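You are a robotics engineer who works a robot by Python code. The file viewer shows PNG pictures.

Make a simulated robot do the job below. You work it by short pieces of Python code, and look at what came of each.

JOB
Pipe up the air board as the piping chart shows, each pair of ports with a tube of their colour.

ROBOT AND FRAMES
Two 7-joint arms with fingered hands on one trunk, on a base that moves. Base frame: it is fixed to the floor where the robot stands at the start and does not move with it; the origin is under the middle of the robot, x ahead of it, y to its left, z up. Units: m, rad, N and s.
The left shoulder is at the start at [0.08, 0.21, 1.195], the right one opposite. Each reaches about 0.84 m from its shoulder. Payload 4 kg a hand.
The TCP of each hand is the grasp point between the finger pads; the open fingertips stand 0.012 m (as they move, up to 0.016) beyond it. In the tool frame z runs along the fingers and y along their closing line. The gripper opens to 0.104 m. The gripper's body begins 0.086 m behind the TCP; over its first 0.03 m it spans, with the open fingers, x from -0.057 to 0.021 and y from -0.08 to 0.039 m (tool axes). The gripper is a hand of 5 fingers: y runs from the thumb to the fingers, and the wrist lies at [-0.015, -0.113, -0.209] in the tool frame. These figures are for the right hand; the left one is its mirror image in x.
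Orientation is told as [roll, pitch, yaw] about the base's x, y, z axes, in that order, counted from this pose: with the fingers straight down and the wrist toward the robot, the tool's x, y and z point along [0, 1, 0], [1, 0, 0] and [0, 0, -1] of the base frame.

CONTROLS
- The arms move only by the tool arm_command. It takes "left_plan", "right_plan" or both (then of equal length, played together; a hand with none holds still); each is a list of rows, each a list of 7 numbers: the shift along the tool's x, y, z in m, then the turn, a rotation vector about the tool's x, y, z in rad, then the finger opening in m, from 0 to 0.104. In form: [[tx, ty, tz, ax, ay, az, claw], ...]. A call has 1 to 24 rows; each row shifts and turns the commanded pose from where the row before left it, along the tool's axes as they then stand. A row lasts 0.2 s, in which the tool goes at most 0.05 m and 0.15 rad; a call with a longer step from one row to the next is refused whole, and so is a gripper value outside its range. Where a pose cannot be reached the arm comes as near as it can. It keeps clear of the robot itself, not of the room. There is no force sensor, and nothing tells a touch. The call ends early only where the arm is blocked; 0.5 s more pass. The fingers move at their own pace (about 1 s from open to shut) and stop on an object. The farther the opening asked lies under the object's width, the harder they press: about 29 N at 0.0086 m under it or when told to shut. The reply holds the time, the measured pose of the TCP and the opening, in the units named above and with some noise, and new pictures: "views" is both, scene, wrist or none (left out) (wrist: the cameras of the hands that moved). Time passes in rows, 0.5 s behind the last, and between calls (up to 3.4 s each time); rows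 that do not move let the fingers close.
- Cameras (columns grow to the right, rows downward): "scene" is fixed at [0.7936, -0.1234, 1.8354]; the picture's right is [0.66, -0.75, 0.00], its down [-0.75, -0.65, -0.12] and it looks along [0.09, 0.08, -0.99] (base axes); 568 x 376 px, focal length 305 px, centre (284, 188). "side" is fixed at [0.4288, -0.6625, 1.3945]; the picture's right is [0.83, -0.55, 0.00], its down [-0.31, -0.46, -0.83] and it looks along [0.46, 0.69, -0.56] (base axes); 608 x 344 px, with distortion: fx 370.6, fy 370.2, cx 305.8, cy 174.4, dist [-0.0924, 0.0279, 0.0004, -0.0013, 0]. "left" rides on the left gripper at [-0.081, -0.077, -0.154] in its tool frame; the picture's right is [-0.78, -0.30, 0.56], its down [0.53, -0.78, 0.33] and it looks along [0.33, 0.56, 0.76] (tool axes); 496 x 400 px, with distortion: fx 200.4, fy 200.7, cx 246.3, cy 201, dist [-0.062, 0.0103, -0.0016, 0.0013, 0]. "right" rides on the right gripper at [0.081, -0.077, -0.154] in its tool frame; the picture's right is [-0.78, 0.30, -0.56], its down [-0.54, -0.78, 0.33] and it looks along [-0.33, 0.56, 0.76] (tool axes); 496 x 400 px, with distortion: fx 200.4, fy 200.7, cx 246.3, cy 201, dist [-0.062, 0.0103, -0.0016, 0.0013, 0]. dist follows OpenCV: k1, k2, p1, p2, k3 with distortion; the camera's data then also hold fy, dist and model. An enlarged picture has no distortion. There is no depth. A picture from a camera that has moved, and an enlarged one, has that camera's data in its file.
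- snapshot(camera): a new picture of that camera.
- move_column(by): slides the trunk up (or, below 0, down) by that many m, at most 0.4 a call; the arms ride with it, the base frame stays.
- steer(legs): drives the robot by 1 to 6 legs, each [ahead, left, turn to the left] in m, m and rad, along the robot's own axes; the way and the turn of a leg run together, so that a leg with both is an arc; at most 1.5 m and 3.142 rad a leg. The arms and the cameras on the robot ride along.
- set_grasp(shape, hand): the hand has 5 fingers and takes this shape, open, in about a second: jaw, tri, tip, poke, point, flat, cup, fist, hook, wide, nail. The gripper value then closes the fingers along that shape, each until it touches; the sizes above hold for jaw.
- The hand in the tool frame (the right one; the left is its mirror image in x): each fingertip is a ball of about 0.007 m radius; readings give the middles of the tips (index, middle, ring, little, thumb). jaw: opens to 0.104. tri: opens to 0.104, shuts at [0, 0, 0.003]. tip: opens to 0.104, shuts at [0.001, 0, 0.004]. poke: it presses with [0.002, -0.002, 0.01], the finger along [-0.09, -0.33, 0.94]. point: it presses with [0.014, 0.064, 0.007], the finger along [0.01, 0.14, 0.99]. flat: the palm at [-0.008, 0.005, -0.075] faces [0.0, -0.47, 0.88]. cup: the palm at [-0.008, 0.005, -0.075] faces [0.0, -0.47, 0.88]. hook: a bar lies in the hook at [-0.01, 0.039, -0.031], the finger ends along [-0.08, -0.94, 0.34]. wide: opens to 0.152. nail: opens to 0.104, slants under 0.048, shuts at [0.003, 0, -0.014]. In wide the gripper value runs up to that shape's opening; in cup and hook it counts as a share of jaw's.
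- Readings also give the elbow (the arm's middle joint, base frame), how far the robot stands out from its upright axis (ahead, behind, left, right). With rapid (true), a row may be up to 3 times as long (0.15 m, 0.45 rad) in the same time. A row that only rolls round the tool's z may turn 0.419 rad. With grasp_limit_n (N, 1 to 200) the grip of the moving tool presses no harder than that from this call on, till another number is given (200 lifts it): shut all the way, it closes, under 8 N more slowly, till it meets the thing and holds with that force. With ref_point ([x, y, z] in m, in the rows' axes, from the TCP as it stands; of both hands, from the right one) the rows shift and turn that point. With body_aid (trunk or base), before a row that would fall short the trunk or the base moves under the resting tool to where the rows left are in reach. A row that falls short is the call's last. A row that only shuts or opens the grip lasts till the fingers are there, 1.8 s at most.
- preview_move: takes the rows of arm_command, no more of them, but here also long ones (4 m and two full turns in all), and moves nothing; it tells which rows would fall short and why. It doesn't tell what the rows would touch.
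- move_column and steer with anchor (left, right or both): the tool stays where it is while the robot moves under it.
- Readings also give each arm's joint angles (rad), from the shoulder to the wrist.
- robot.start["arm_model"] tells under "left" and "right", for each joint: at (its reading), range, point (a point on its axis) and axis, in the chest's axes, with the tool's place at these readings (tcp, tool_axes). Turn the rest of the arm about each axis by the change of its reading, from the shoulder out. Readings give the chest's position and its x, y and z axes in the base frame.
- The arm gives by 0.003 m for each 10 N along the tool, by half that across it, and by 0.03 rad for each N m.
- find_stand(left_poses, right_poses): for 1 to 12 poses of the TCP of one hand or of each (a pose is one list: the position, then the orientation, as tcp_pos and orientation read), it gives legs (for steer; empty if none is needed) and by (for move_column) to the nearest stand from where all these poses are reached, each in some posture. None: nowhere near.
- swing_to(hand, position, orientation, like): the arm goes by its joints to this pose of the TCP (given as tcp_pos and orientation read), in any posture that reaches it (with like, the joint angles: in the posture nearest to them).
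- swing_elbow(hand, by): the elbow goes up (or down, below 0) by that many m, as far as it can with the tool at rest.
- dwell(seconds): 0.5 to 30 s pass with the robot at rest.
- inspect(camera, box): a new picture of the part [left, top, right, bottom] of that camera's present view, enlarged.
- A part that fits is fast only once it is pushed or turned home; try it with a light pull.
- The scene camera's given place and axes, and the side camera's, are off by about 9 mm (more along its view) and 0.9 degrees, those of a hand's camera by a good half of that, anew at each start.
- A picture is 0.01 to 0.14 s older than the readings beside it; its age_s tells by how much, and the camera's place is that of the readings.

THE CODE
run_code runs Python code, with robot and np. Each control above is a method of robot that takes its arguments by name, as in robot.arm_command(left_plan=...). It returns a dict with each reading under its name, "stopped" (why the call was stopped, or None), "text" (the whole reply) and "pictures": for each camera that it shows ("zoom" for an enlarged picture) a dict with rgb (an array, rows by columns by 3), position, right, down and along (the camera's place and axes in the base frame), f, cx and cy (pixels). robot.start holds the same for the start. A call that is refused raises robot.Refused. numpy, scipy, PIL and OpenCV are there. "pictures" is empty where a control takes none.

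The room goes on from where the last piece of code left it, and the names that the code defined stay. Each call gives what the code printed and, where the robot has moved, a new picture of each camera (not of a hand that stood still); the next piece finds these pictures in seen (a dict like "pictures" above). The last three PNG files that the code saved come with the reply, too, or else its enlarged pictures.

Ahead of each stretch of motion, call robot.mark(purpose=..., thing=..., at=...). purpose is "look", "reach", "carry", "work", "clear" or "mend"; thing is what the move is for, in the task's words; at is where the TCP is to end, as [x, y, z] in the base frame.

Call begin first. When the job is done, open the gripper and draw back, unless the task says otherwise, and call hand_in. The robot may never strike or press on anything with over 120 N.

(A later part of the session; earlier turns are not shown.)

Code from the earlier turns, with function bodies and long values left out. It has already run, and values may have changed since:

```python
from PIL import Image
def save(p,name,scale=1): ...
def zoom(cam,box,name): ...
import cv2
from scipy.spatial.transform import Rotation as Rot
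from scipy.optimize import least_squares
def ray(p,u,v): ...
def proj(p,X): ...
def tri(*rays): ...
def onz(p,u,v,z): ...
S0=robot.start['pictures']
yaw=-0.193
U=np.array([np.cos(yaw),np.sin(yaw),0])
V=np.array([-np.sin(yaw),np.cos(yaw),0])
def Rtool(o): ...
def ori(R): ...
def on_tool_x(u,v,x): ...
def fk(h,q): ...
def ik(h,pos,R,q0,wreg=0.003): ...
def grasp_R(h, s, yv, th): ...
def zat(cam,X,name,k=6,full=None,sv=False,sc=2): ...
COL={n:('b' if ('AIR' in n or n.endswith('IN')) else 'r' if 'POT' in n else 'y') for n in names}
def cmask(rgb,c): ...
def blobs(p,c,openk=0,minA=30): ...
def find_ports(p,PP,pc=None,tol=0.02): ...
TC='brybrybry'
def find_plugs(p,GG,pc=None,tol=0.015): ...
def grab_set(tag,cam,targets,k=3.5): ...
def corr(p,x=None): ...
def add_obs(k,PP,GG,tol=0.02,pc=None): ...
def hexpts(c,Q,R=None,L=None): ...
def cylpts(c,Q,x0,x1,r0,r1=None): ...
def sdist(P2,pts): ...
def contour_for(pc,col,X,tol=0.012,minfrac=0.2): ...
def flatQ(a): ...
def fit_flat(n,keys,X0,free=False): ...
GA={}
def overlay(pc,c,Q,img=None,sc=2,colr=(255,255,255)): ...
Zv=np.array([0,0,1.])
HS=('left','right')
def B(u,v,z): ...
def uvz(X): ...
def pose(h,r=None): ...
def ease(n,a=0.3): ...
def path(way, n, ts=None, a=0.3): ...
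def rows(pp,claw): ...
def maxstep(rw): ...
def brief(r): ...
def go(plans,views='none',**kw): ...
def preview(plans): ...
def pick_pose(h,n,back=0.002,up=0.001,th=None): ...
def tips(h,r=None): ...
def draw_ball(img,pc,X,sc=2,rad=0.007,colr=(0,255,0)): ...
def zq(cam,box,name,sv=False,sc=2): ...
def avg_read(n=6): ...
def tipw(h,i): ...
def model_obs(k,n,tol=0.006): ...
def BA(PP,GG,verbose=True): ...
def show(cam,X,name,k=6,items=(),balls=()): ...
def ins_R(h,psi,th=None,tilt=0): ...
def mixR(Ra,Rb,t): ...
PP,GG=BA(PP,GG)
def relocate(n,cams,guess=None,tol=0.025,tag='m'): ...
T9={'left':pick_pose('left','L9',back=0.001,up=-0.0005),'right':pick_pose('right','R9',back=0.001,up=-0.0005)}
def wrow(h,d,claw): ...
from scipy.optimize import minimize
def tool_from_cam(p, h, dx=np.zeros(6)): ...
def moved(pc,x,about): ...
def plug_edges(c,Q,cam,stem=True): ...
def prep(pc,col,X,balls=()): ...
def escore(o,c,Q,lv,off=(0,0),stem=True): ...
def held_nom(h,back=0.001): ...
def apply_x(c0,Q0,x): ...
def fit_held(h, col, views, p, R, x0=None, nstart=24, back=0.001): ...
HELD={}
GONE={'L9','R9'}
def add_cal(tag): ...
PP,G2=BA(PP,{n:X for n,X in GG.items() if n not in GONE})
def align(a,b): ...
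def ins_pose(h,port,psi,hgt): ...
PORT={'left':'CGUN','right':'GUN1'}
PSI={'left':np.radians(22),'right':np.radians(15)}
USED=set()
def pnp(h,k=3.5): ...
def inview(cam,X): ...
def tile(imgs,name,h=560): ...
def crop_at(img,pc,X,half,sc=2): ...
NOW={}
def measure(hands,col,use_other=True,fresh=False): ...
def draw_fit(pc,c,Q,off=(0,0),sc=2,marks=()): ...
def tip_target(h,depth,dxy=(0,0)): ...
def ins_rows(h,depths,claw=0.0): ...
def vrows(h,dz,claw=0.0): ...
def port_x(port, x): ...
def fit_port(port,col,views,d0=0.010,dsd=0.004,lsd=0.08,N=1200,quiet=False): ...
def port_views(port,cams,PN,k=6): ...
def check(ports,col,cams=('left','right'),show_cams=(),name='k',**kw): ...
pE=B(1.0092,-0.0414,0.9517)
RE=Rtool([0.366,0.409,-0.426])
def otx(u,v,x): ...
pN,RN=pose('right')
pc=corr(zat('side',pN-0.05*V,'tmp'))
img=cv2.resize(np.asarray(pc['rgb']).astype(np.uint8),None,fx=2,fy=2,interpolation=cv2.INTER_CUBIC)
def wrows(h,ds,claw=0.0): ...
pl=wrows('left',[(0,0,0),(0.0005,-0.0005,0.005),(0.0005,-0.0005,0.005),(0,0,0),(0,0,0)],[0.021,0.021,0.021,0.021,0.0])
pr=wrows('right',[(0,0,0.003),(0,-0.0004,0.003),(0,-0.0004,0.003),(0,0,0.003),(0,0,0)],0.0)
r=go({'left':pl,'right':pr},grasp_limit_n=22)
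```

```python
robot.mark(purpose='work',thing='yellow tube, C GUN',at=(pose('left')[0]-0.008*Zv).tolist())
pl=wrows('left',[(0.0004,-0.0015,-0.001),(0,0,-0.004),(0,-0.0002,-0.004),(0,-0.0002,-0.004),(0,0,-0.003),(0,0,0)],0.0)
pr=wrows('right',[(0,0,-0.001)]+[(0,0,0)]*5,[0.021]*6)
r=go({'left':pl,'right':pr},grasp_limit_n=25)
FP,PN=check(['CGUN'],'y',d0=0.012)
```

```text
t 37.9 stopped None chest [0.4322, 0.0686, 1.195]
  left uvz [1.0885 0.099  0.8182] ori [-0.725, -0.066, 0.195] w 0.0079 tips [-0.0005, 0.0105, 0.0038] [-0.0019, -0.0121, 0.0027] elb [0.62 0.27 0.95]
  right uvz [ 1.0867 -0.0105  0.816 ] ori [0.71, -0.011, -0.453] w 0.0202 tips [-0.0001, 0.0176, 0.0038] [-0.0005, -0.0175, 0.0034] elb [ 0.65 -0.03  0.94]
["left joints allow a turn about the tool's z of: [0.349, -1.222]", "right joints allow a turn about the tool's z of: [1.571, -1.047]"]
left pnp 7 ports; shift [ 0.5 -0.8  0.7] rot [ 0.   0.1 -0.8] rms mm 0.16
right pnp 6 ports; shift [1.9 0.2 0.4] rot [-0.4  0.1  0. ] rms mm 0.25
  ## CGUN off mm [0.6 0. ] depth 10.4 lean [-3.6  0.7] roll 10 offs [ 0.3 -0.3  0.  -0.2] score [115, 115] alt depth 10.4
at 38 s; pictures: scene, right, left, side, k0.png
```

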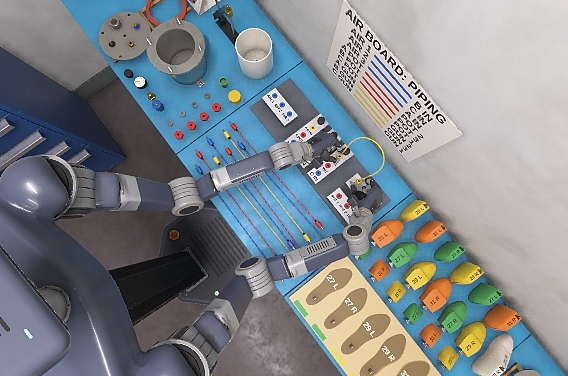

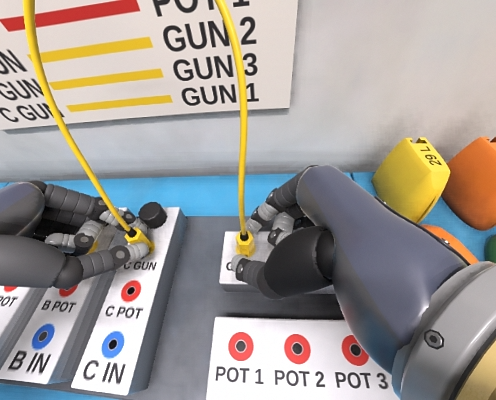

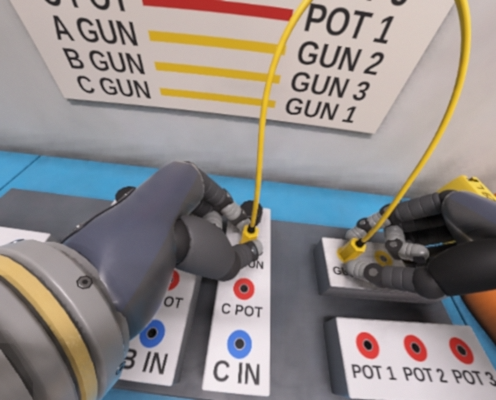

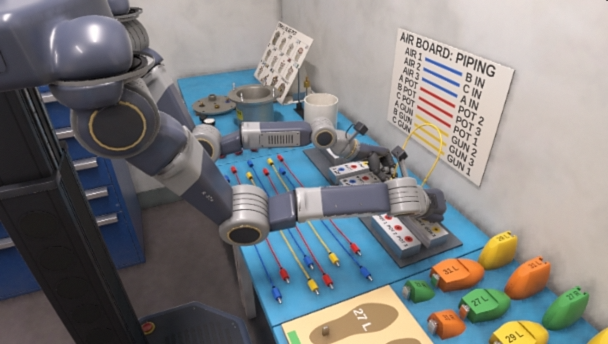

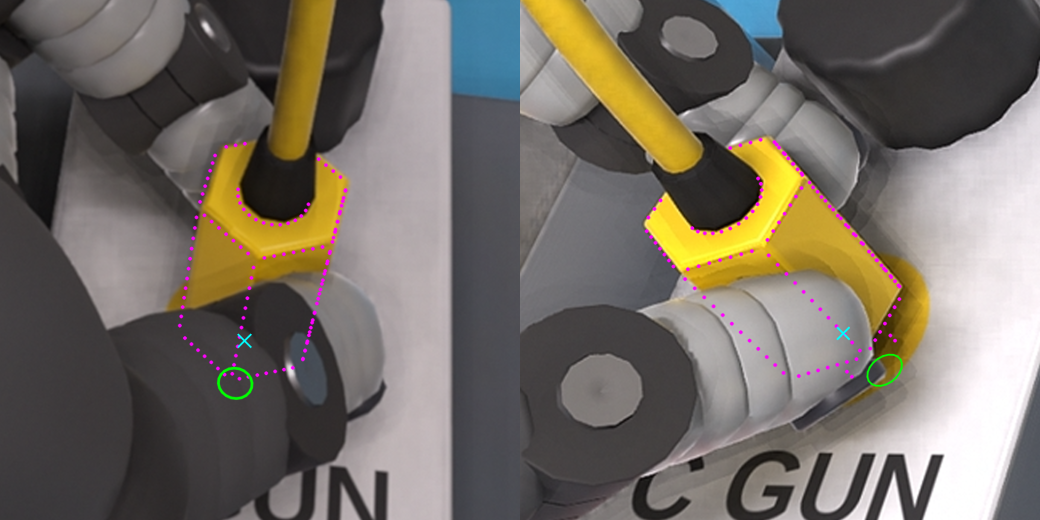

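```python
r=go({'left':wrows('left',[(-0.002,0.0002,0),(-0.0003,0,-0.0015),(-0.0003,0,-0.0015),(0,0,0)])},grasp_limit_n=25)
FP,PN=check(['CGUN'],'y',d0=0.012)
```

```text
t 39.0 stopped None chest [0.4311, 0.0676, 1.1943]
  left uvz [1.0866 0.0989 0.8144] ori [-0.726, -0.065, 0.196] w 0.0078 tips [-0.0017, 0.0106, 0.0042] [-0.0024, -0.0105, 0.002] elb [0.63 0.27 0.94]
  right uvz [ 1.0877 -0.0099  0.8153] ori [0.711, -0.011, -0.453] w 0.0202 tips [-0.0001, 0.0176, 0.0038] [-0.0005, -0.0175, 0.0034] elb [ 0.65 -0.03  0.94]
["left joints allow a turn about the tool's z of: [0.349, -1.396]"]
left pnp 7 ports; shift [-0.5  0.5 -0.5] rot [ 1.5 -0.4 -1.1] rms mm 0.33
right pnp 6 ports; shift [0.7 0.6 0.1] rot [-0.7  0.1  2.1] rms mm 0.3
  ## CGUN off mm [0.6 0.2] depth 14.1 lean [-0.7 -0.3] roll 9 offs [-0.  -0.1 -0.1 -0.1] score [115, 115] alt depth 14.0
at 39 s; pictures: scene, left, side, k0.png
```

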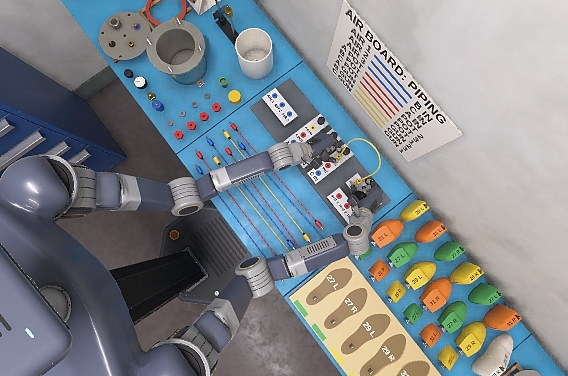

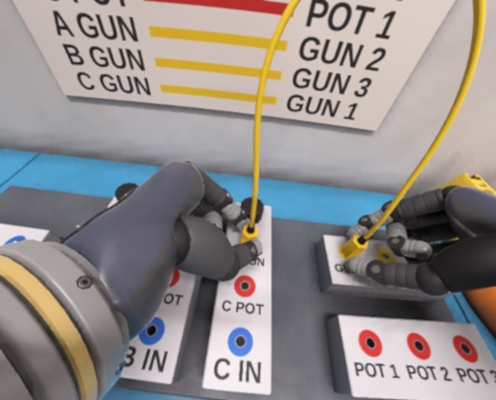

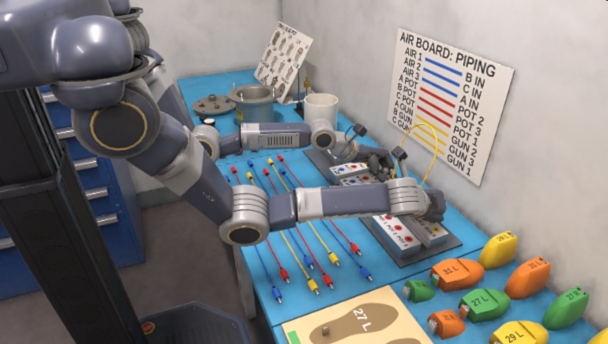

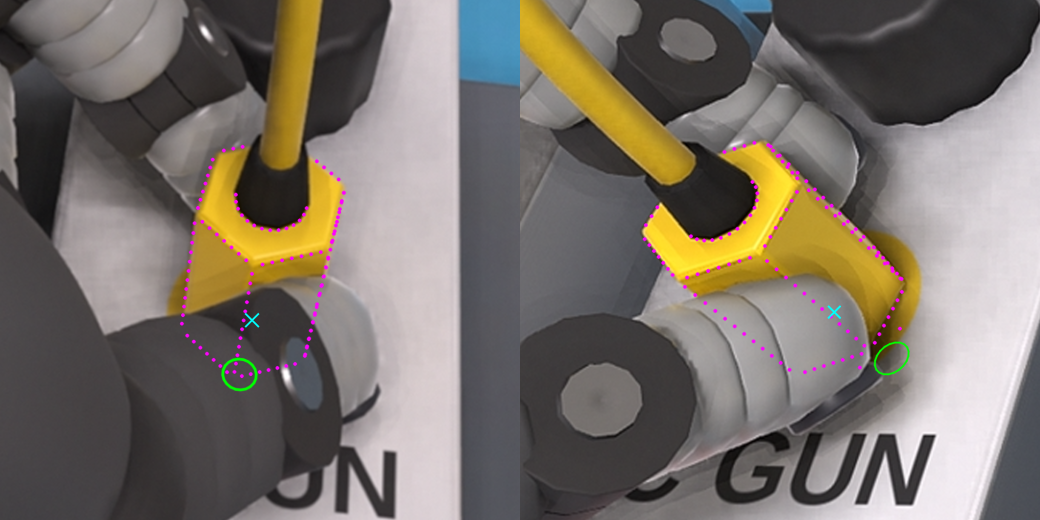

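```python
robot.mark(purpose='work',thing='yellow tube, C GUN',at=pose('left')[0].tolist())
r=go({'left':wrows('left',[(0.0007,0.0002,0.004),(0.0007,0.0002,0.004),(0.0003,0,0.004),(0,0,0),(0,0,0)],[0,0,0,0,0.021])})
FP,PN=check(['CGUN','GUN1'],'y',d0=0.013)
USED|={'CGUN','GUN1'}
def relocate(n,cams,guess=None,tol=0.012,tag='m'):
    X0=GG[n] if guess is None else guess;D=[]
    for cam in cams:
        full=inview(cam,X0)
        if full is None: continue
        pc=corr(zat(cam,X0,f'{tag}_{cam}_{n}',k=6 if cam in('side','scene') else 4,full=full))
        cn,s=contour_for(pc,TC[int(n[1])-1],X0,tol,0.6)
        if cn is not None: D.append((pc,cn,s))
    if not D: print(n,'not seen');return None
    Xs=[onz(pc,*cn.mean(0),GG[n][2]) for pc,cn,s in D];X1=np.median(Xs,0)
    def f(x):
        P=hexpts(np.r_[x[:2],GG[n][2]],flatQ(x[2]))
        return np.concatenate([(sdist(proj(pc,P),cn)+0.5)/s/0.0003 for pc,cn,s in D])
    o=min([least_squares(f,np.r_[X1[:2],GA[n]+da],loss='cauchy',x_scale=[.001,.001,.05]) for da in(-0.3,0,0.3)],key=lambda o:o.cost)
    X=np.r_[o.x[:2],GG[n][2]]
    print(n,[d[0]['cam'] for d in D],'moved',(uvz(X-GG[n])*1e3).round(1),'turn',round(np.degrees(o.x[2]-GA[n]),1),'inl',round(np.mean(np.abs(o.fun)<2),2))
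    return X,o.x[2],D
for n in['L6','R6','L7','R7','L8','R8']: relocate(n,['scene','side'])
for n in GG: print(n,uvz(GG[n]),round(np.degrees(GA[n]-yaw),1))
```

```text
t 41.3 stopped None chest [0.4326, 0.0676, 1.1955]
  left uvz [1.0866 0.0976 0.8163] ori [-0.712, -0.055, 0.193] w 0.0244 tips [0.0004, 0.0183, 0.0037] [0.0003, -0.0175, 0.002] elb [0.63 0.27 0.94]
  right uvz [ 1.087 -0.011  0.815] ori [0.706, -0.01, -0.451] w 0.0202 tips [-0.0001, 0.0176, 0.0038] [-0.0005, -0.0175, 0.0034] elb [ 0.65 -0.03  0.94]
["left joints allow a turn about the tool's z of: [0.349, -1.396]"]
left pnp 7 ports; shift [-0.1 -0.   0.6] rot [ 0.7 -0.  -1.5] rms mm 0.24
right pnp 6 ports; shift [0.1 1.  0.9] rot [-0.5  0.2  0.6] rms mm 0.27
  ## CGUN off mm [0.4 0.4] depth 14.2 lean [ 1.  -0.2] roll 11 offs [-0.1 -0.2 -0.2 -0.1] score [131, 129] alt depth 14.4
  ## GUN1 off mm [ 0.7 -0.3] depth 13.9 lean [1.4 1.5] roll 32 offs [ 0.2 -0.2 -0.  -0.2] score [137, 137] alt depth 13.8
L6 ['scene'] moved [-0.1 -0.1  0. ] turn -1.2 inl 0.81
R6 ['scene', 'side'] moved [-0.1  0.1  0. ] turn 0.1 inl 0.87
L7 ['scene', 'side'] moved [-0.1 -0.   0. ] turn -1.0 inl 0.77
R7 ['side'] moved [-0.   0.1  0. ] turn -0.0 inl 0.86
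L8 ['scene'] moved [-0.  -0.1  0. ] turn 0.5 inl 0.84
R8 ['scene', 'side'] moved [-0.1  0.1  0. ] turn -0.6 inl 0.86
L1 [0.6866 0.3624 0.7676] 91.2
L2 [0.7183 0.4052 0.7676] 90.4
L3 [0.7545 0.353  0.7676] 90.8
L4 [0.7761 0.42   0.7676] 90.5
L5 [0.8071 0.3539 0.7676] 88.6
L6 [0.8384 0.4054 0.7676] 91.2
L7 [0.8553 0.3396 0.7676] 92.9
L8 [0.8756 0.4142 0.7676] 92.9
L9 [0.9198 0.355  0.7678] 90.2
R1 [ 0.686  -0.0935  0.7676] -90.2
R2 [ 0.7185 -0.0511  0.7676] -90.2
R3 [ 0.7637 -0.1033  0.7676] -89.0
R4 [ 0.7815 -0.036   0.7676] -89.2
R5 [ 0.7981 -0.1021  0.7676] -91.5
R6 [ 0.8384 -0.051   0.7676] -90.4
R7 [ 0.8833 -0.1155  0.7676] -86.6
R8 [ 0.8986 -0.0414  0.7676] -86.9
R9 [ 0.919  -0.0991  0.7678] -92.6
at 41 s; pictures: scene, left, side, k0.png, k1.png
```

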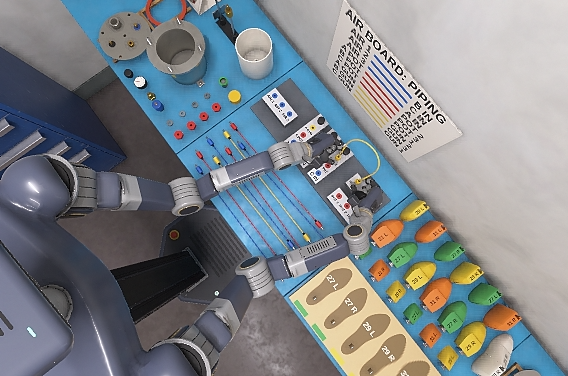

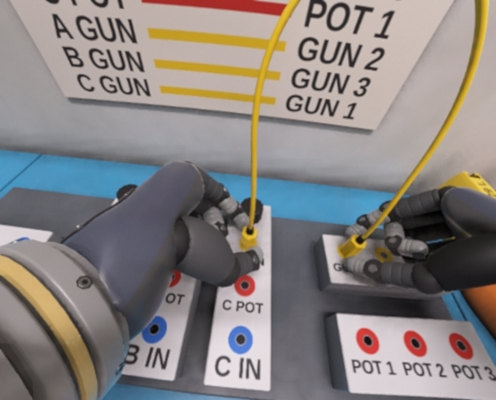

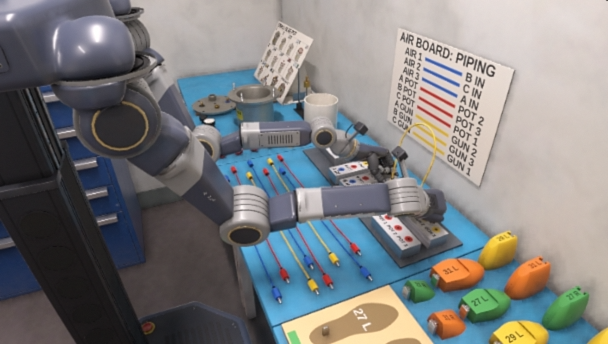

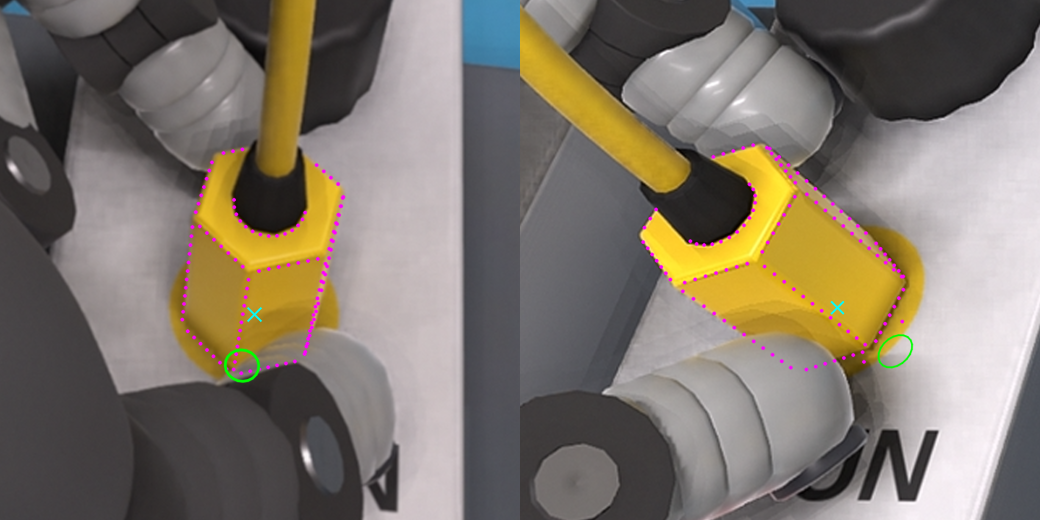

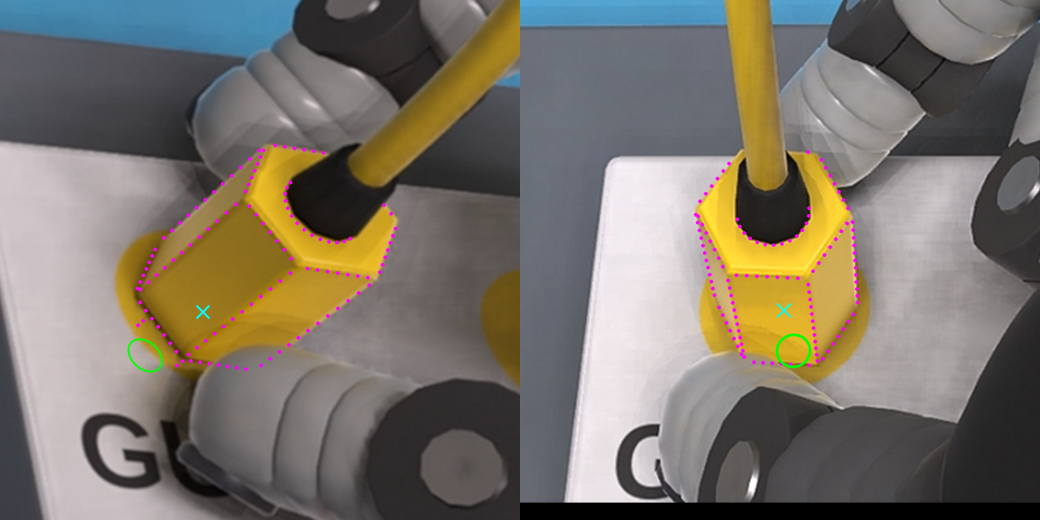

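```python
ps=corr(dict(S0['scene'],cam='scene'));pd=corr(dict(S0['side'],cam='side'))
cup,_=tri(ray(ps,253.5,43.5),ray(pd,321,99));print('cup top',uvz(cup),_, 'r',18.5/305*(1.835-cup[2]))
ycap,_=tri(ray(ps,234.5,96),ray(pd,290.5,139));print('yellow cap',uvz(ycap))
last,_=tri(ray(ps,385,231),ray(pd,453,268));print('last',uvz(last))
CUP=uvz(cup)
def spheres(h,w=0.014):
    d=w/2-0.007
    S=[('it',0,0.014+d,0.004,0.0075),('idip',0.001,0.020+d*.8,-0.0095,0.008),('im',0.003,0.024+d*.6,-0.022,0.008),('ipip',0.005,0.028+d*.4,-0.035,0.009),('ipp',0.008,0.023,-0.055,0.01),('imcp',0.011,0.018,-0.075,0.012),
       ('tt',0,-0.014-d,0.003,0.0085),('tip',0,-0.021-d*.8,-0.015,0.009),('tm',0.001,-0.028-d*.6,-0.032,0.01),('tmcp',0.002,-0.035-d*.4,-0.05,0.012),('tb',0.003,-0.04,-0.085,0.018),
       ('mpip',-0.011,0.028,-0.03,0.009),('rpip',-0.029,0.019,-0.035,0.009),('lpip',-0.045,0.008,-0.046,0.009),('mdip',-0.010,0.004,-0.036,0.008),('rdip',-0.027,-0.004,-0.043,0.008),('ldip',-0.041,-0.014,-0.056,0.008),
       ('mpp',-0.01,0.027,-0.052,0.01),('rpp',-0.029,0.021,-0.056,0.01),('lpp',-0.045,0.013,-0.064,0.01),
       ('mmcp',-0.009,0.025,-0.075,0.012),('rmcp',-0.028,0.022,-0.077,0.012),('lmcp',-0.045,0.018,-0.082,0.012),
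       ('palm',-0.012,-0.008,-0.10,0.028),('palm2',-0.04,-0.01,-0.11,0.018),('palm3',-0.015,-0.045,-0.13,0.035),('fl',-0.015,-0.075,-0.16,0.04),('wrist',-0.015,-0.113,-0.209,0.052),('cam',0.085,-0.084,-0.163,0.023),('stalk',0.05,-0.09,-0.175,0.012)]
    A=np.array([s[1:] for s in S],float)
    if h=='left': A[:,0]*=-1
    return [s[0] for s in S],A[:,:3],A[:,3]
def dbox(P,lo,hi): return np.linalg.norm(np.maximum(0,np.maximum(np.array(lo)-P,P-np.array(hi))),axis=1)
def dcyl(P,c,rad,top): return np.hypot(np.maximum(0,np.linalg.norm(P[:,:2]-np.array(c[:2]),axis=1)-rad),np.maximum(0,P[:,2]-top))
def dseg(P,a,b): t=np.clip((P-a)@(b-a)/((b-a)@(b-a)),0,1);return np.linalg.norm(P-a-t[:,None]*(b-a),axis=1)
DONE=[('CGUN','GUN1')]
def arch(a,b):
    a,b=uvz(PP[a])+[0,0,0.032],uvz(PP[b])+[0,0,0.032];t=np.linspace(0,1,40)[:,None]
    for k in np.linspace(0.05,0.4,71):
        C=(1-t)**3*a+3*(1-t)**2*t*(a+[0,0,k])+3*(1-t)*t**2*(b+[0,0,k])+t**3*b
        if np.linalg.norm(np.diff(C,axis=0),axis=1).sum()>0.416: break
    return C
def obst(P,skip=()):
    o={}
    for n,lo,hi in[('blkAIR',(1.02,0.297,0.7),(1.072,0.427,0.8003)),('blkA',(0.973,0.208,0.7),(1.14,0.256,0.8003)),('blkB',(0.973,0.140,0.7),(1.14,0.188,0.8003)),('blkC',(0.973,0.072,0.7),(1.14,0.12,0.8003)),
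                   ('blkPOT',(0.975,-0.115,0.7),(1.027,0.014,0.8003)),('blkGUN',(1.055,-0.115,0.7),(1.107,0.014,0.8003)),('lasts',(0.86,-0.6,0.7),(1.24,-0.175,0.84)),('wall',(1.23,-1,0),(2,1,2))]: o[n]=dbox(P,lo,hi)
    for v in(0.232,0.164,0.096): o['knob%.2f'%v]=dcyl(P,(1.1235,v),0.0125,0.819)
    o['cup']=dcyl(P,CUP,0.06,CUP[2])
    for n in USED:
        if n not in skip: o[n]=np.minimum(dcyl(P,uvz(PP[n]),0.0081,0.8245),dcyl(P,uvz(PP[n]),0.0037,0.833))
    for n in GG:
        if n not in GONE and n not in skip:
            s=uvz(flatQ(GA[n])[:,0]);c=uvz(GG[n]);o[n]=np.minimum(dseg(P,c-0.008*s,c+0.008*s)-0.008,dseg(P,c-0.018*s,c+0.024*s)-0.003)
    for a,b in DONE:
        if a not in skip:
            C=arch(a,b);o['arch'+a]=np.linalg.norm(P[:,None]-C[None],axis=2).min(1)-0.002
    return o
def clearance(pps,w=0.014,skip=(),lim=0.008):
    W={}
    for h,pp in pps.items():
        nm,C,rad=spheres(h,w);W[h]=[np.array([uvz(x) for x in p+C@R.T]) for p,R in pp];best={}
        for i,P in enumerate(W[h]):
            o=obst(P,skip);o['table']=np.where(np.isin(nm,['it','tt']),1,P[:,2]-0.7605)
            for n,d in o.items():
                d=d-rad;j=d.argmin()
                if d[j]<lim and d[j]<best.get(n,(9,))[0]: best[n]=(round(float(d[j]),4),nm[j],i)
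        print(' clear',h,best)
    if len(W)==2:
        d=[(np.linalg.norm(a[:,None]-b[None],axis=2)-rad[:,None]-rad[None]).min() for a,b in zip(W['left'],W['right'])];print(' hand-hand',round(min(d),3),int(np.argmin(d)))
def best_pose(h):
    # mean of the reading and the camera-based pose
    x,about,full=pnp(h);p,R=tool_from_cam(full,h);Rx=Rot.from_rotvec(x[3:]).as_matrix();p=about+Rx@(p-about)+x[:3]
    return 0.5*(p+pose(h)[0]),pose(h)[1]
def plan_pick(i,n=22,opn=0.024,du={},back=0.002,skip=(),out=0.045,lift=0.0):
    pps={};plans={}
    for h in HS:
        nme=h[0].upper()+str(i);p,R=pick_pose(h,nme,back=back,up=-0.002);p=p+du.get(h,0)*U;p0,R0=best_pose(h)
        a=p0-out*R0[:,2]+lift*Zv;ua,up_=uvz(a),uvz(p)
        mid=B(0.5*(ua[0]+up_[0])-0.01,0.5*(ua[1]+up_[1]),0.885)
        pps[h]=path([(p0,R0),(a,R0),(mid,mixR(R0,R,0.5)),(p+0.04*Zv,R),(p,R)],n,ts=[0,0.13,0.49,0.85,1],a=0.16)
        plans[h]=rows(pps[h],np.r_[[0.022]*5,[0.026]*(n-9),[opn]*4]);print(h,maxstep(plans[h]))
        T9[h]=(p,R)
    clearance(pps,opn,skip=tuple(skip)+('L%d'%i,'R%d'%i))
    return plans
plans=plan_pick(6,n=23,skip=('CGUN','GUN1'))
preview(plans);
```

```text
cup top [1.0857 0.557  0.8872] [0.0005083417245178456, 0.0005083417245176283] r 0.05749108366896408
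yellow cap [0.9434 0.4974 0.7841]
last [ 1.0582 -0.194   0.7837]
left pnp 7 ports; shift [-0.1 -0.   0.6] rot [ 0.7 -0.  -1.5] rms mm 0.23
left (np.float64(0.03279919375458841), np.float64(0.14418948793062739))
right pnp 6 ports; shift [0.1 1.  0.9] rot [-0.5  0.2  0.6] rms mm 0.28
right (np.float64(0.022548201383324452), np.float64(0.14285469497461958))
 clear left {'blkC': (0.005, 'tt', 0), 'knob0.10': (-0.0001, 'it', 0), 'L8': (0.0029, 'it', 22), 'L5': (0.004, 'tip', 23), 'table': (0.0046, 'idip', 23)}
 clear right {'blkGUN': (0.0041, 'tt', 0), 'table': (0.0046, 'idip', 23)}
 hand-hand 0.016 14
every row is in reach
left fingertips at the last pose, as now bent (base frame): [[0.918, 0.233, 0.763], [0.891, 0.202, 0.804], [0.888, 0.207, 0.822], [0.888, 0.209, 0.834], [0.883, 0.237, 0.765]]
right fingertips at the last pose, as now bent (base frame): [[0.831, -0.213, 0.765], [0.816, -0.176, 0.804], [0.812, -0.179, 0.822], [0.81, -0.181, 0.835], [0.795, -0.205, 0.765]]
at 41 s; pictures: scene, side, 701_zoom.png, 702_zoom.png, 703_zoom.png
```

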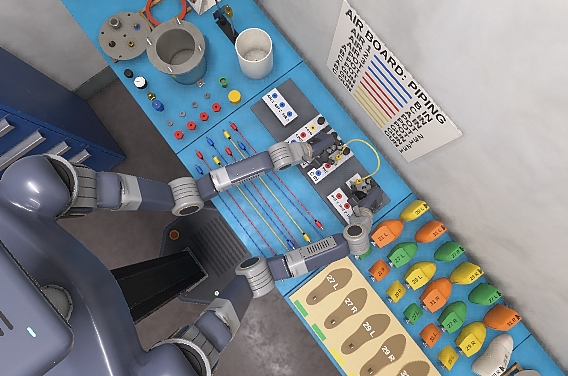

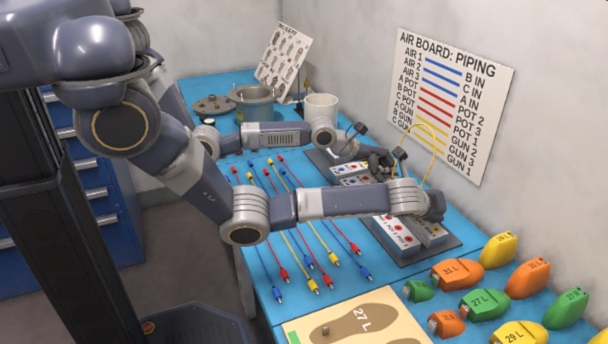

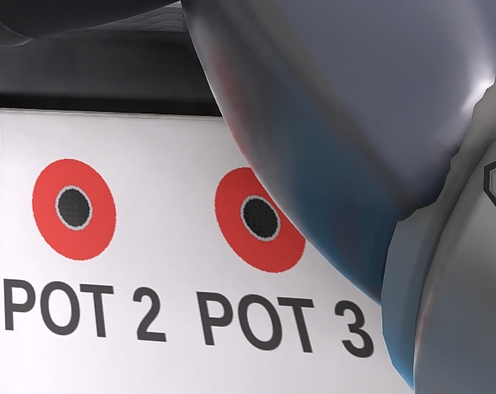

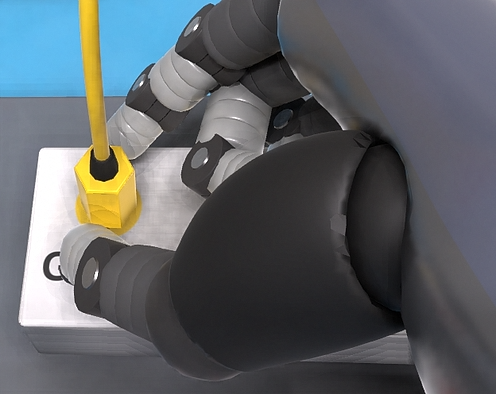

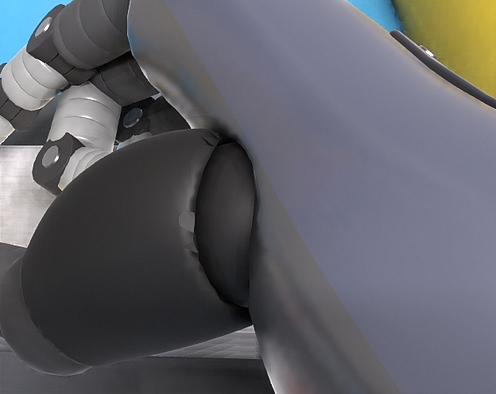

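```python
def find_ports(p,PP_,pc=None,tol=0.02):
    pc=pc or p;res={};HO={}
    for c in 'bry':
        cn,hi=cv2.findContours(cmask(p['rgb'],c),cv2.RETR_CCOMP,cv2.CHAIN_APPROX_NONE);HO[c]=[]
        if hi is None: continue
        for k,hh in zip(cn,hi[0]):
            if hh[3]>=0 and len(k)>12:
                M=cv2.moments(k)
                if M['m00']>12:
                    e=cv2.fitEllipse(k)
                    if abs(np.pi*e[1][0]*e[1][1]/4/M['m00']-1)<0.04: HO[c].append((np.array([M['m10'],M['m01']])/M['m00'],M['m00']))
    for n,X in PP_.items():
        dep=(X-pc['position'])@pc['along']
        if dep<0.05: continue
        uv=proj(pc,X);s=pc['f']/dep;a=np.linspace(0,2*np.pi,24,endpoint=False)
        A=cv2.contourArea(proj(pc,X+0.0038*np.stack([np.cos(a),np.sin(a),0*a],1)).astype(np.float32))
        c=[b for b in HO[COL[n]] if np.linalg.norm(b[0]-uv)<tol*s and 0.65<b[1]/A<1.7]
        if c: res[n]=min(c,key=lambda b:np.linalg.norm(b[0]-uv))[0]
    return res
def plan_pick(i,n=23,opn=0.024,du={},back=0.002,skip=(),out=0.045,lift=0.0,vf=0.75,zmid=0.885,umid=None):
    pps={};plans={}
    for h in HS:
        nme=h[0].upper()+str(i);p,R=pick_pose(h,nme,back=back,up=-0.002);p=p+du.get(h,0)*U;p0,R0=best_pose(h)
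        a=p0-out*R0[:,2]+lift*Zv;ua,up_=uvz(a),uvz(p)
        mid=B(umid or 0.5*(ua[0]+up_[0])-0.01,(1-vf)*ua[1]+vf*up_[1],zmid)
        pps[h]=path([(p0,R0),(a,R0),(mid,mixR(R0,R,0.5)),(p+0.04*Zv,R),(p,R)],n,ts=[0,0.13,0.49,0.85,1],a=0.16)
        plans[h]=rows(pps[h],np.r_[[0.022]*5,[0.028]*(n-10),[opn]*5]);print(h,maxstep(plans[h]))
        T9[h]=(p,R)
    clearance(pps,opn,skip=tuple(skip)+('L%d'%i,'R%d'%i))
    return plans
def blank(name='z.png'): Image.new('RGB',(8,8)).save(name)
def pick_view(i):
    ims=[]
    for h in HS:
        n=h[0].upper()+str(i);print(h,'tips-plug',[(uvz(t-GG[n])*1e3).round(1).tolist() for t in tips(h)])
        pc=corr(zat(h,GG[n],'tmp',k=5));img=overlay(pc,GG[n],flatQ(GA[n]))
        ims.append(img)
    tile(ims,'a.png',560)
plans=plan_pick(6,skip=('CGUN','GUN1'))
robot.mark(purpose='reach',thing='second yellow tube',at=T9['right'][0].tolist())
r=go(plans,grasp_limit_n=8)
pick_view(6)
```

```text
left pnp 7 ports; shift [-0.6 -0.  -0. ] rot [-0.2 -0.1 -0.2] rms mm 0.04
left (np.float64(0.04061589500099158), np.float64(0.14418948793062739))
right pnp 6 ports; shift [-0.3  1.1  0.4] rot [0.  0.  0.2] rms mm 0.04
right (np.float64(0.02252668710991318), np.float64(0.14285469497461958))
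 clear left {'blkC': (0.0047, 'tt', 0), 'knob0.10': (0.0001, 'it', 0), 'L8': (0.0029, 'it', 22), 'L5': (0.004, 'tip', 23), 'table': (0.0046, 'idip', 23)}
 clear right {'blkGUN': (0.0038, 'tt', 0), 'table': (0.0046, 'idip', 23)}
 hand-hand 0.039 19
t 46.4 stopped None chest [0.4309, 0.0685, 1.1955]
  left uvz [0.8377 0.4017 0.769 ] ori [0.877, -0.003, -0.171] w 0.0244 tips [0.0001, 0.0182, 0.0042] [0.0006, -0.0197, 0.002] elb [0.45 0.38 0.9 ]
  right uvz [ 0.841  -0.0462  0.77  ] ori [-0.873, -0.005, -0.196] w 0.0232 tips [-0.0002, 0.0189, 0.0044] [-0.001, -0.0201, 0.0023] elb [ 0.48 -0.07  0.89]
["left joints allow a turn about the tool's z of: [3.491, -2.443]", "right joints allow a turn about the tool's z of: [1.745, -3.142]"]
left tips-plug [[17.4, 0.0, -1.1], [-20.4, -2.2, 0.6]]
right tips-plug [[21.5, 1.3, -0.1], [-17.6, 2.5, 1.6]]
at 46 s; pictures: scene, right, left, side, a.png
```

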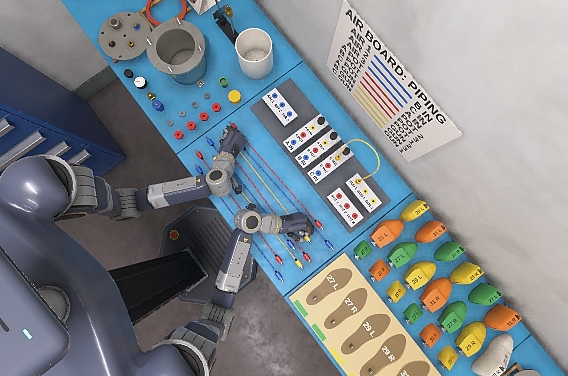

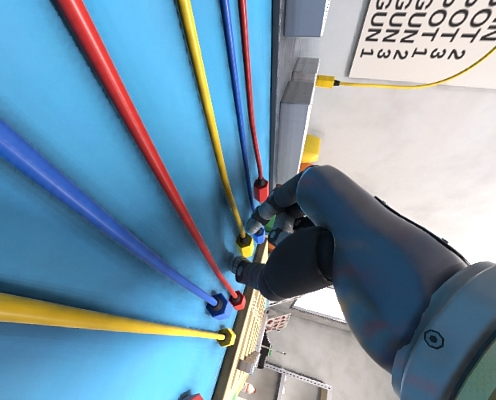

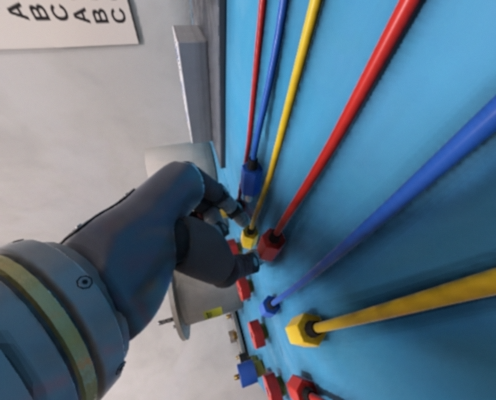

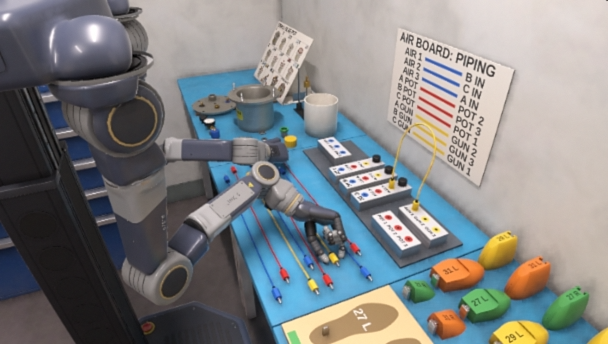

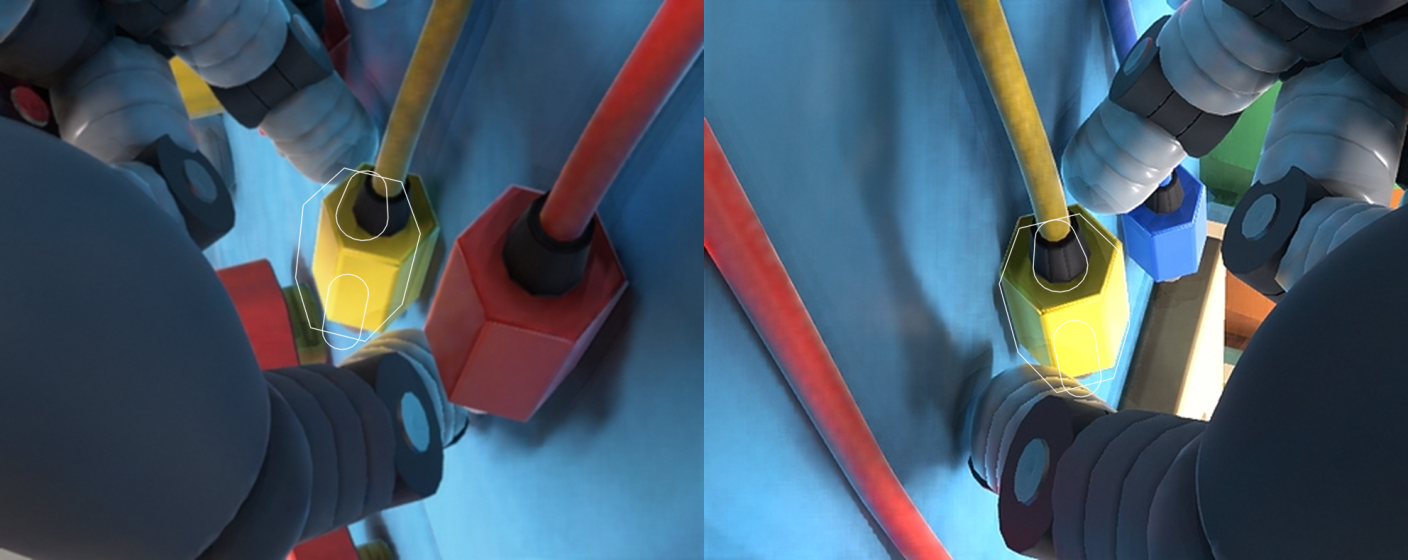

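```python
def plug_in_tool(h,n,back=0.002):
    p0=zat(h,GG[n],'tmp',k=6);p,R=tool_from_cam(p0,h);pc=corr(p0);c0,Q0=held_nom(h,back);o=prep(pc,TC[int(n[1])-1],GG[n]);Q=flatQ(GA[n]);s=Q[:,0]
    def cost(y,lv): return -escore(o,GG[n]+1e-3*(y[0]*U+y[1]*Zv),Q,lv,stem=False)
    best=min([(cost((a,b),0),a,b) for a in np.arange(-4,4.1,0.5) for b in np.arange(-4,4.1,0.5)])
    y=minimize(cost,best[1:],args=(1,),method='Nelder-Mead',options=dict(initial_simplex=np.array(best[1:])+np.array([[0,0],[.3,0],[0,.3]]))).x
    X=GG[n]+1e-3*(y[0]*U+y[1]*Zv);d=uvz(X-(p+R@np.array([0,-0.0005,0.0035])))
    print(h,n,'plug - pinch mm (u,v,z)',(d*1e3).round(1),'cam-based tcp',uvz(p),'img shift',y.round(1));return d
for h in HS: plug_in_tool(h,h[0].upper()+'6')
blank()
```

```text
left L6 plug - pinch mm (u,v,z) [ 0.2  2.  -0.3] cam-based tcp [0.8387 0.4007 0.7675] img shift [-0.  -2.7]
right R6 plug - pinch mm (u,v,z) [-0.4 -4.  -0.1] cam-based tcp [ 0.8405 -0.0443  0.7694] img shift [ 1.2 -0.5]
at 46 s; pictures: z.png
```

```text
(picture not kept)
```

```python
def close_both():
    r=go({h:[[0]*6+[0.0]]*2 for h in HS},grasp_limit_n=8)
    for h in HS: t=np.array(r[h+'_fingertips']);print(h,'tip gap',round(np.linalg.norm(t[0]-t[4]),4))
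    return r
DEFX={'left':np.array([0.001,-0.0003,0.002,0,0,-0.02]),'right':np.array([0.0015,0.0004,-0.001,0,0,0])}
def plan_carry(n=22,tilt=0.2,zmid=0.895,umid=None,hov=0.008,over=0.035,span=0.37,skip=()):
    pps={};plans={};E={}
    for h in HS:
        c,Q=apply_x(*held_nom(h),DEFX[h]);HELD[h]=(c,Q,DEFX[h]);E[h]=ins_pose(h,PORT[h],PSI[h],hov)
    v0={h:uvz(T9[h][0])[1] for h in HS};v1={h:uvz(E[h][0])[1] for h in HS}
    s0=v0['left']-v0['right'];s1=v1['left']-v1['right'];sp=min(span,0.5*(s0+s1)+0.03);vc=0.25*(sum(v0.values())+sum(v1.values()))
    for h in HS:
        sg=1 if h=='left' else -1;p0,R0=T9[h];p,R=E[h];Rt=Rot.from_rotvec(V*tilt).as_matrix()
        um=umid or 0.55*uvz(p0)[0]+0.45*uvz(p)[0]
        pps[h]=path([(p0,R0),(p0+0.035*Zv-sg*0.005*V,mixR(R0,R,0.06)),(B(um,vc+sg*sp/2,zmid),Rt@mixR(R0,R,0.55)),(p+over*Zv,R),(p,R)],n,ts=[0,0.14,0.5,0.87,1],a=0.16)
        plans[h]=rows(pps[h],0.0);print(h,maxstep(plans[h]))
    clearance(pps,0.014,skip=skip)
    return plans
def seatcheck(psi_list=None):
    clearance({h:[ins_pose(h,PORT[h],PSI[h],d) for d in(0.008,-0.005,-0.017)] for h in HS},0.021,lim=0.012)
r=close_both();GONE|={'L6','R6'}
PORT={'left':'AGUN','right':'GUN2'};PSI={'left':np.radians(35),'right':np.radians(20)}
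plans=plan_carry();seatcheck();preview(plans);blank()
```

```text
t 47.3 stopped None chest [0.4313, 0.0682, 1.1953]
  left uvz [0.8391 0.3998 0.7702] ori [0.875, -0.011, -0.177] w 0.006 tips [0.0001, 0.0154, 0.0054] [0.0008, -0.0142, 0.0029] elb [0.46 0.37 0.9 ]
  right uvz [ 0.8414 -0.0471  0.7699] ori [-0.874, -0.009, -0.196] w 0.01 tips [-0.0004, 0.0133, 0.0048] [-0.0004, -0.0137, 0.003] elb [ 0.48 -0.07  0.9 ]
["left joints allow a turn about the tool's z of: [3.491, -2.443]", "right joints allow a turn about the tool's z of: [1.745, -3.142]"]
left tip gap 0.0297
right tip gap 0.0271
left (np.float64(0.029123091730047606), np.float64(0.15096839008877333))
right (np.float64(0.025420975728209005), np.float64(0.14253011025696308))
 clear left {'L5': (0.006, 'tip', 0), 'L8': (0.006, 'idip', 0), 'table': (0.0046, 'idip', 0)}
 clear right {'table': (0.0046, 'idip', 0)}
 hand-hand 0.035 5
 clear left {'knob0.23': (0.0061, 'it', 2), 'blkAIR': (0.0117, 'lpip', 2), 'blkA': (0.0027, 'tt', 2)}
 clear right {'blkGUN': (0.0036, 'tt', 2)}
 hand-hand 0.234 0
every row is in reach
left fingertips at the last pose, as now bent (base frame): [[1.125, 0.026, 0.834], [1.091, 0.055, 0.869], [1.081, 0.071, 0.864], [1.075, 0.082, 0.862], [1.098, 0.017, 0.835]]
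right fingertips at the last pose, as now bent (base frame): [[1.07, -0.266, 0.836], [1.034, -0.291, 0.87], [1.022, -0.305, 0.867], [1.015, -0.315, 0.864], [1.046, -0.252, 0.838]]
at 47 s; pictures: scene, right, left, side, z.png
```

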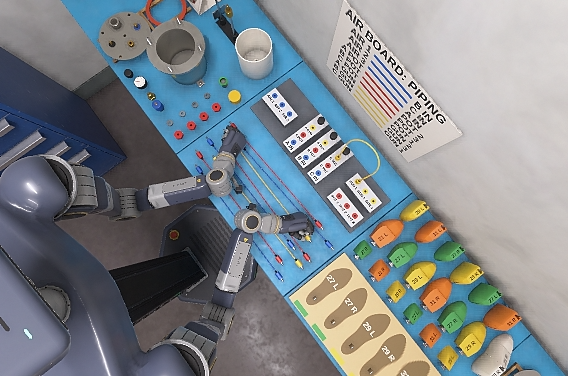

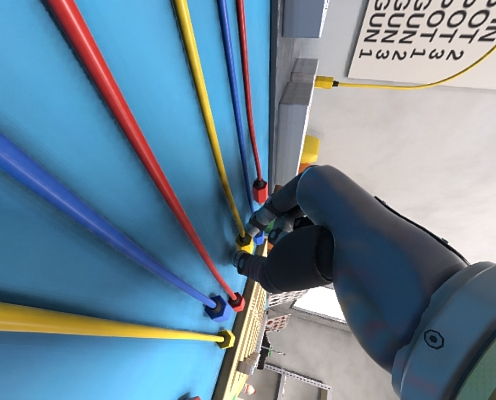

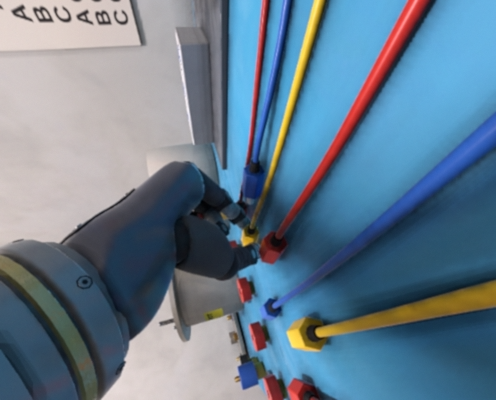

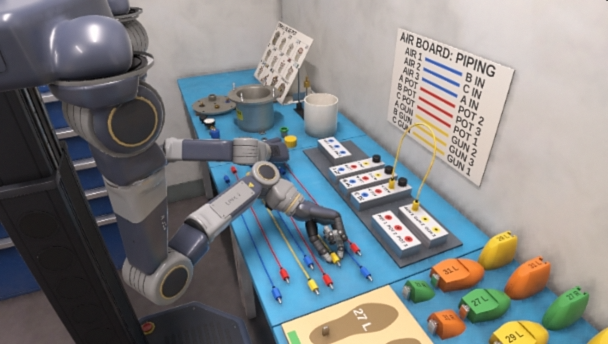

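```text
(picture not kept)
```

```python
def measure(hands,col,use_other=True,fresh=False):
    PN={h:pnp(h) for h in HS}
    for h in hands:
        o='left' if h=='right' else 'right';x,about,full=PN[h]
        p,R=tool_from_cam(full,h);Rx=Rot.from_rotvec(x[3:]).as_matrix();p=about+Rx@(p-about)+x[:3];R=Rx@R
        X=p+R@held_nom(h)[0]
        views=[moved(corr(zat(h,X,'own_'+h,full=full)),x,about)];extra=[]
        f=inview(o,X)
        if f is not None: extra.append(moved(corr(zat(o,X-0.008*Zv,'oth_'+h,full=f)),*PN[o][:2]))
        if use_other is True or (use_other and h in use_other): views+=extra
        extra.append(corr(zat('side',X-0.008*Zv,'side_'+h)))
        c,Q,xx=fit_held(h,col,views,p,R,x0=None if fresh or h not in HELD else HELD[h][2]);HELD[h]=(c,Q,xx[:6])
        cw,Qw=p+R@c,R@Q;tip=cw+Qw[:,0]*0.026;NOW[h]=dict(p=p,R=R,tip=tip,s=Qw[:,0],views=views[:1]+extra)
        print('  ==',h,PORT[h],'tip-port mm (u,v,z)',(uvz(tip-PP[PORT[h]])*1e3).round(1),'lean deg',np.degrees(uvz(Qw[:,0])[:2]).round(1))
        tile([crop_at(draw_fit(v,cw,Qw,marks=[PP[PORT[h]]],sc=3),v,cw-0.006*Zv,0.03,3) for v in views[:1]+extra],'m_'+h+'.png',480)
    blank()
plans=plan_carry(n=24)
robot.mark(purpose='carry',thing='yellow tube, A GUN to GUN 2',at=ins_pose('right',PORT['right'],PSI['right'],-0.014)[0].tolist())
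r=go(plans)
measure(HS,'y',fresh=True)
```

```text
left (np.float64(0.02660797563404094), np.float64(0.13770871420950057))
right (np.float64(0.023406576560665904), np.float64(0.1298819315564815))
 clear left {'L5': (0.006, 'tip', 0), 'L8': (0.006, 'idip', 0), 'table': (0.0046, 'idip', 0)}
 clear right {'table': (0.0046, 'idip', 0)}
 hand-hand 0.035 4
t 53.3 stopped None chest [0.4327, 0.0676, 1.1936]
  left uvz [1.0838 0.2342 0.8387] ori [-0.702, -0.02, 0.419] w 0.009 tips [-0.0015, 0.0123, 0.0055] [-0.0012, -0.013, 0.0037] elb [0.61 0.3  0.92]
  right uvz [ 1.0868 -0.0537  0.8394] ori [0.703, -0.001, -0.546] w 0.0108 tips [0.0018, 0.012, 0.0042] [-0.0004, -0.0137, 0.003] elb [ 0.65 -0.04  0.95]
["left joints allow a turn about the tool's z of: [2.094, -1.92]", "right joints allow a turn about the tool's z of: [1.745, -1.222]"]
left pnp 7 ports; shift [-0.6 -0.1 -0.4] rot [ 0.2 -0.2  0.5] rms mm 0.04
right pnp 9 ports; shift [-0.7  0.2 -0.4] rot [-0.1 -0.   0.8] rms mm 0.05
left shift mm [0.2 0.4 1.4] roll,pitch,yaw deg [-12.6   2.   -0.7] offs [] score [np.float64(56.0), np.float64(55.9), np.float64(55.8)] alt tips [[-0.2, -0.1, -0.1], [-0.1, -0.4, -0.0]]
  == left AGUN tip-port mm (u,v,z) [-0.2  1.6  8.6] lean deg [-0.6  1.8]
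right shift mm [ 1.1 -0.1 -1.1] roll,pitch,yaw deg [ 7.7 -1.9  2.5] offs [] score [np.float64(53.7), np.float64(53.5), np.float64(50.9)] alt tips [[-0.1, 0.1, 0.1], [-0.1, 1.1, -0.7]]
  == right GUN2 tip-port mm (u,v,z) [-1.  -0.6  9.2] lean deg [ 1.8 -2.5]
at 53 s; pictures: scene, right, left, side, m_left.png, m_right.png, z.png
```

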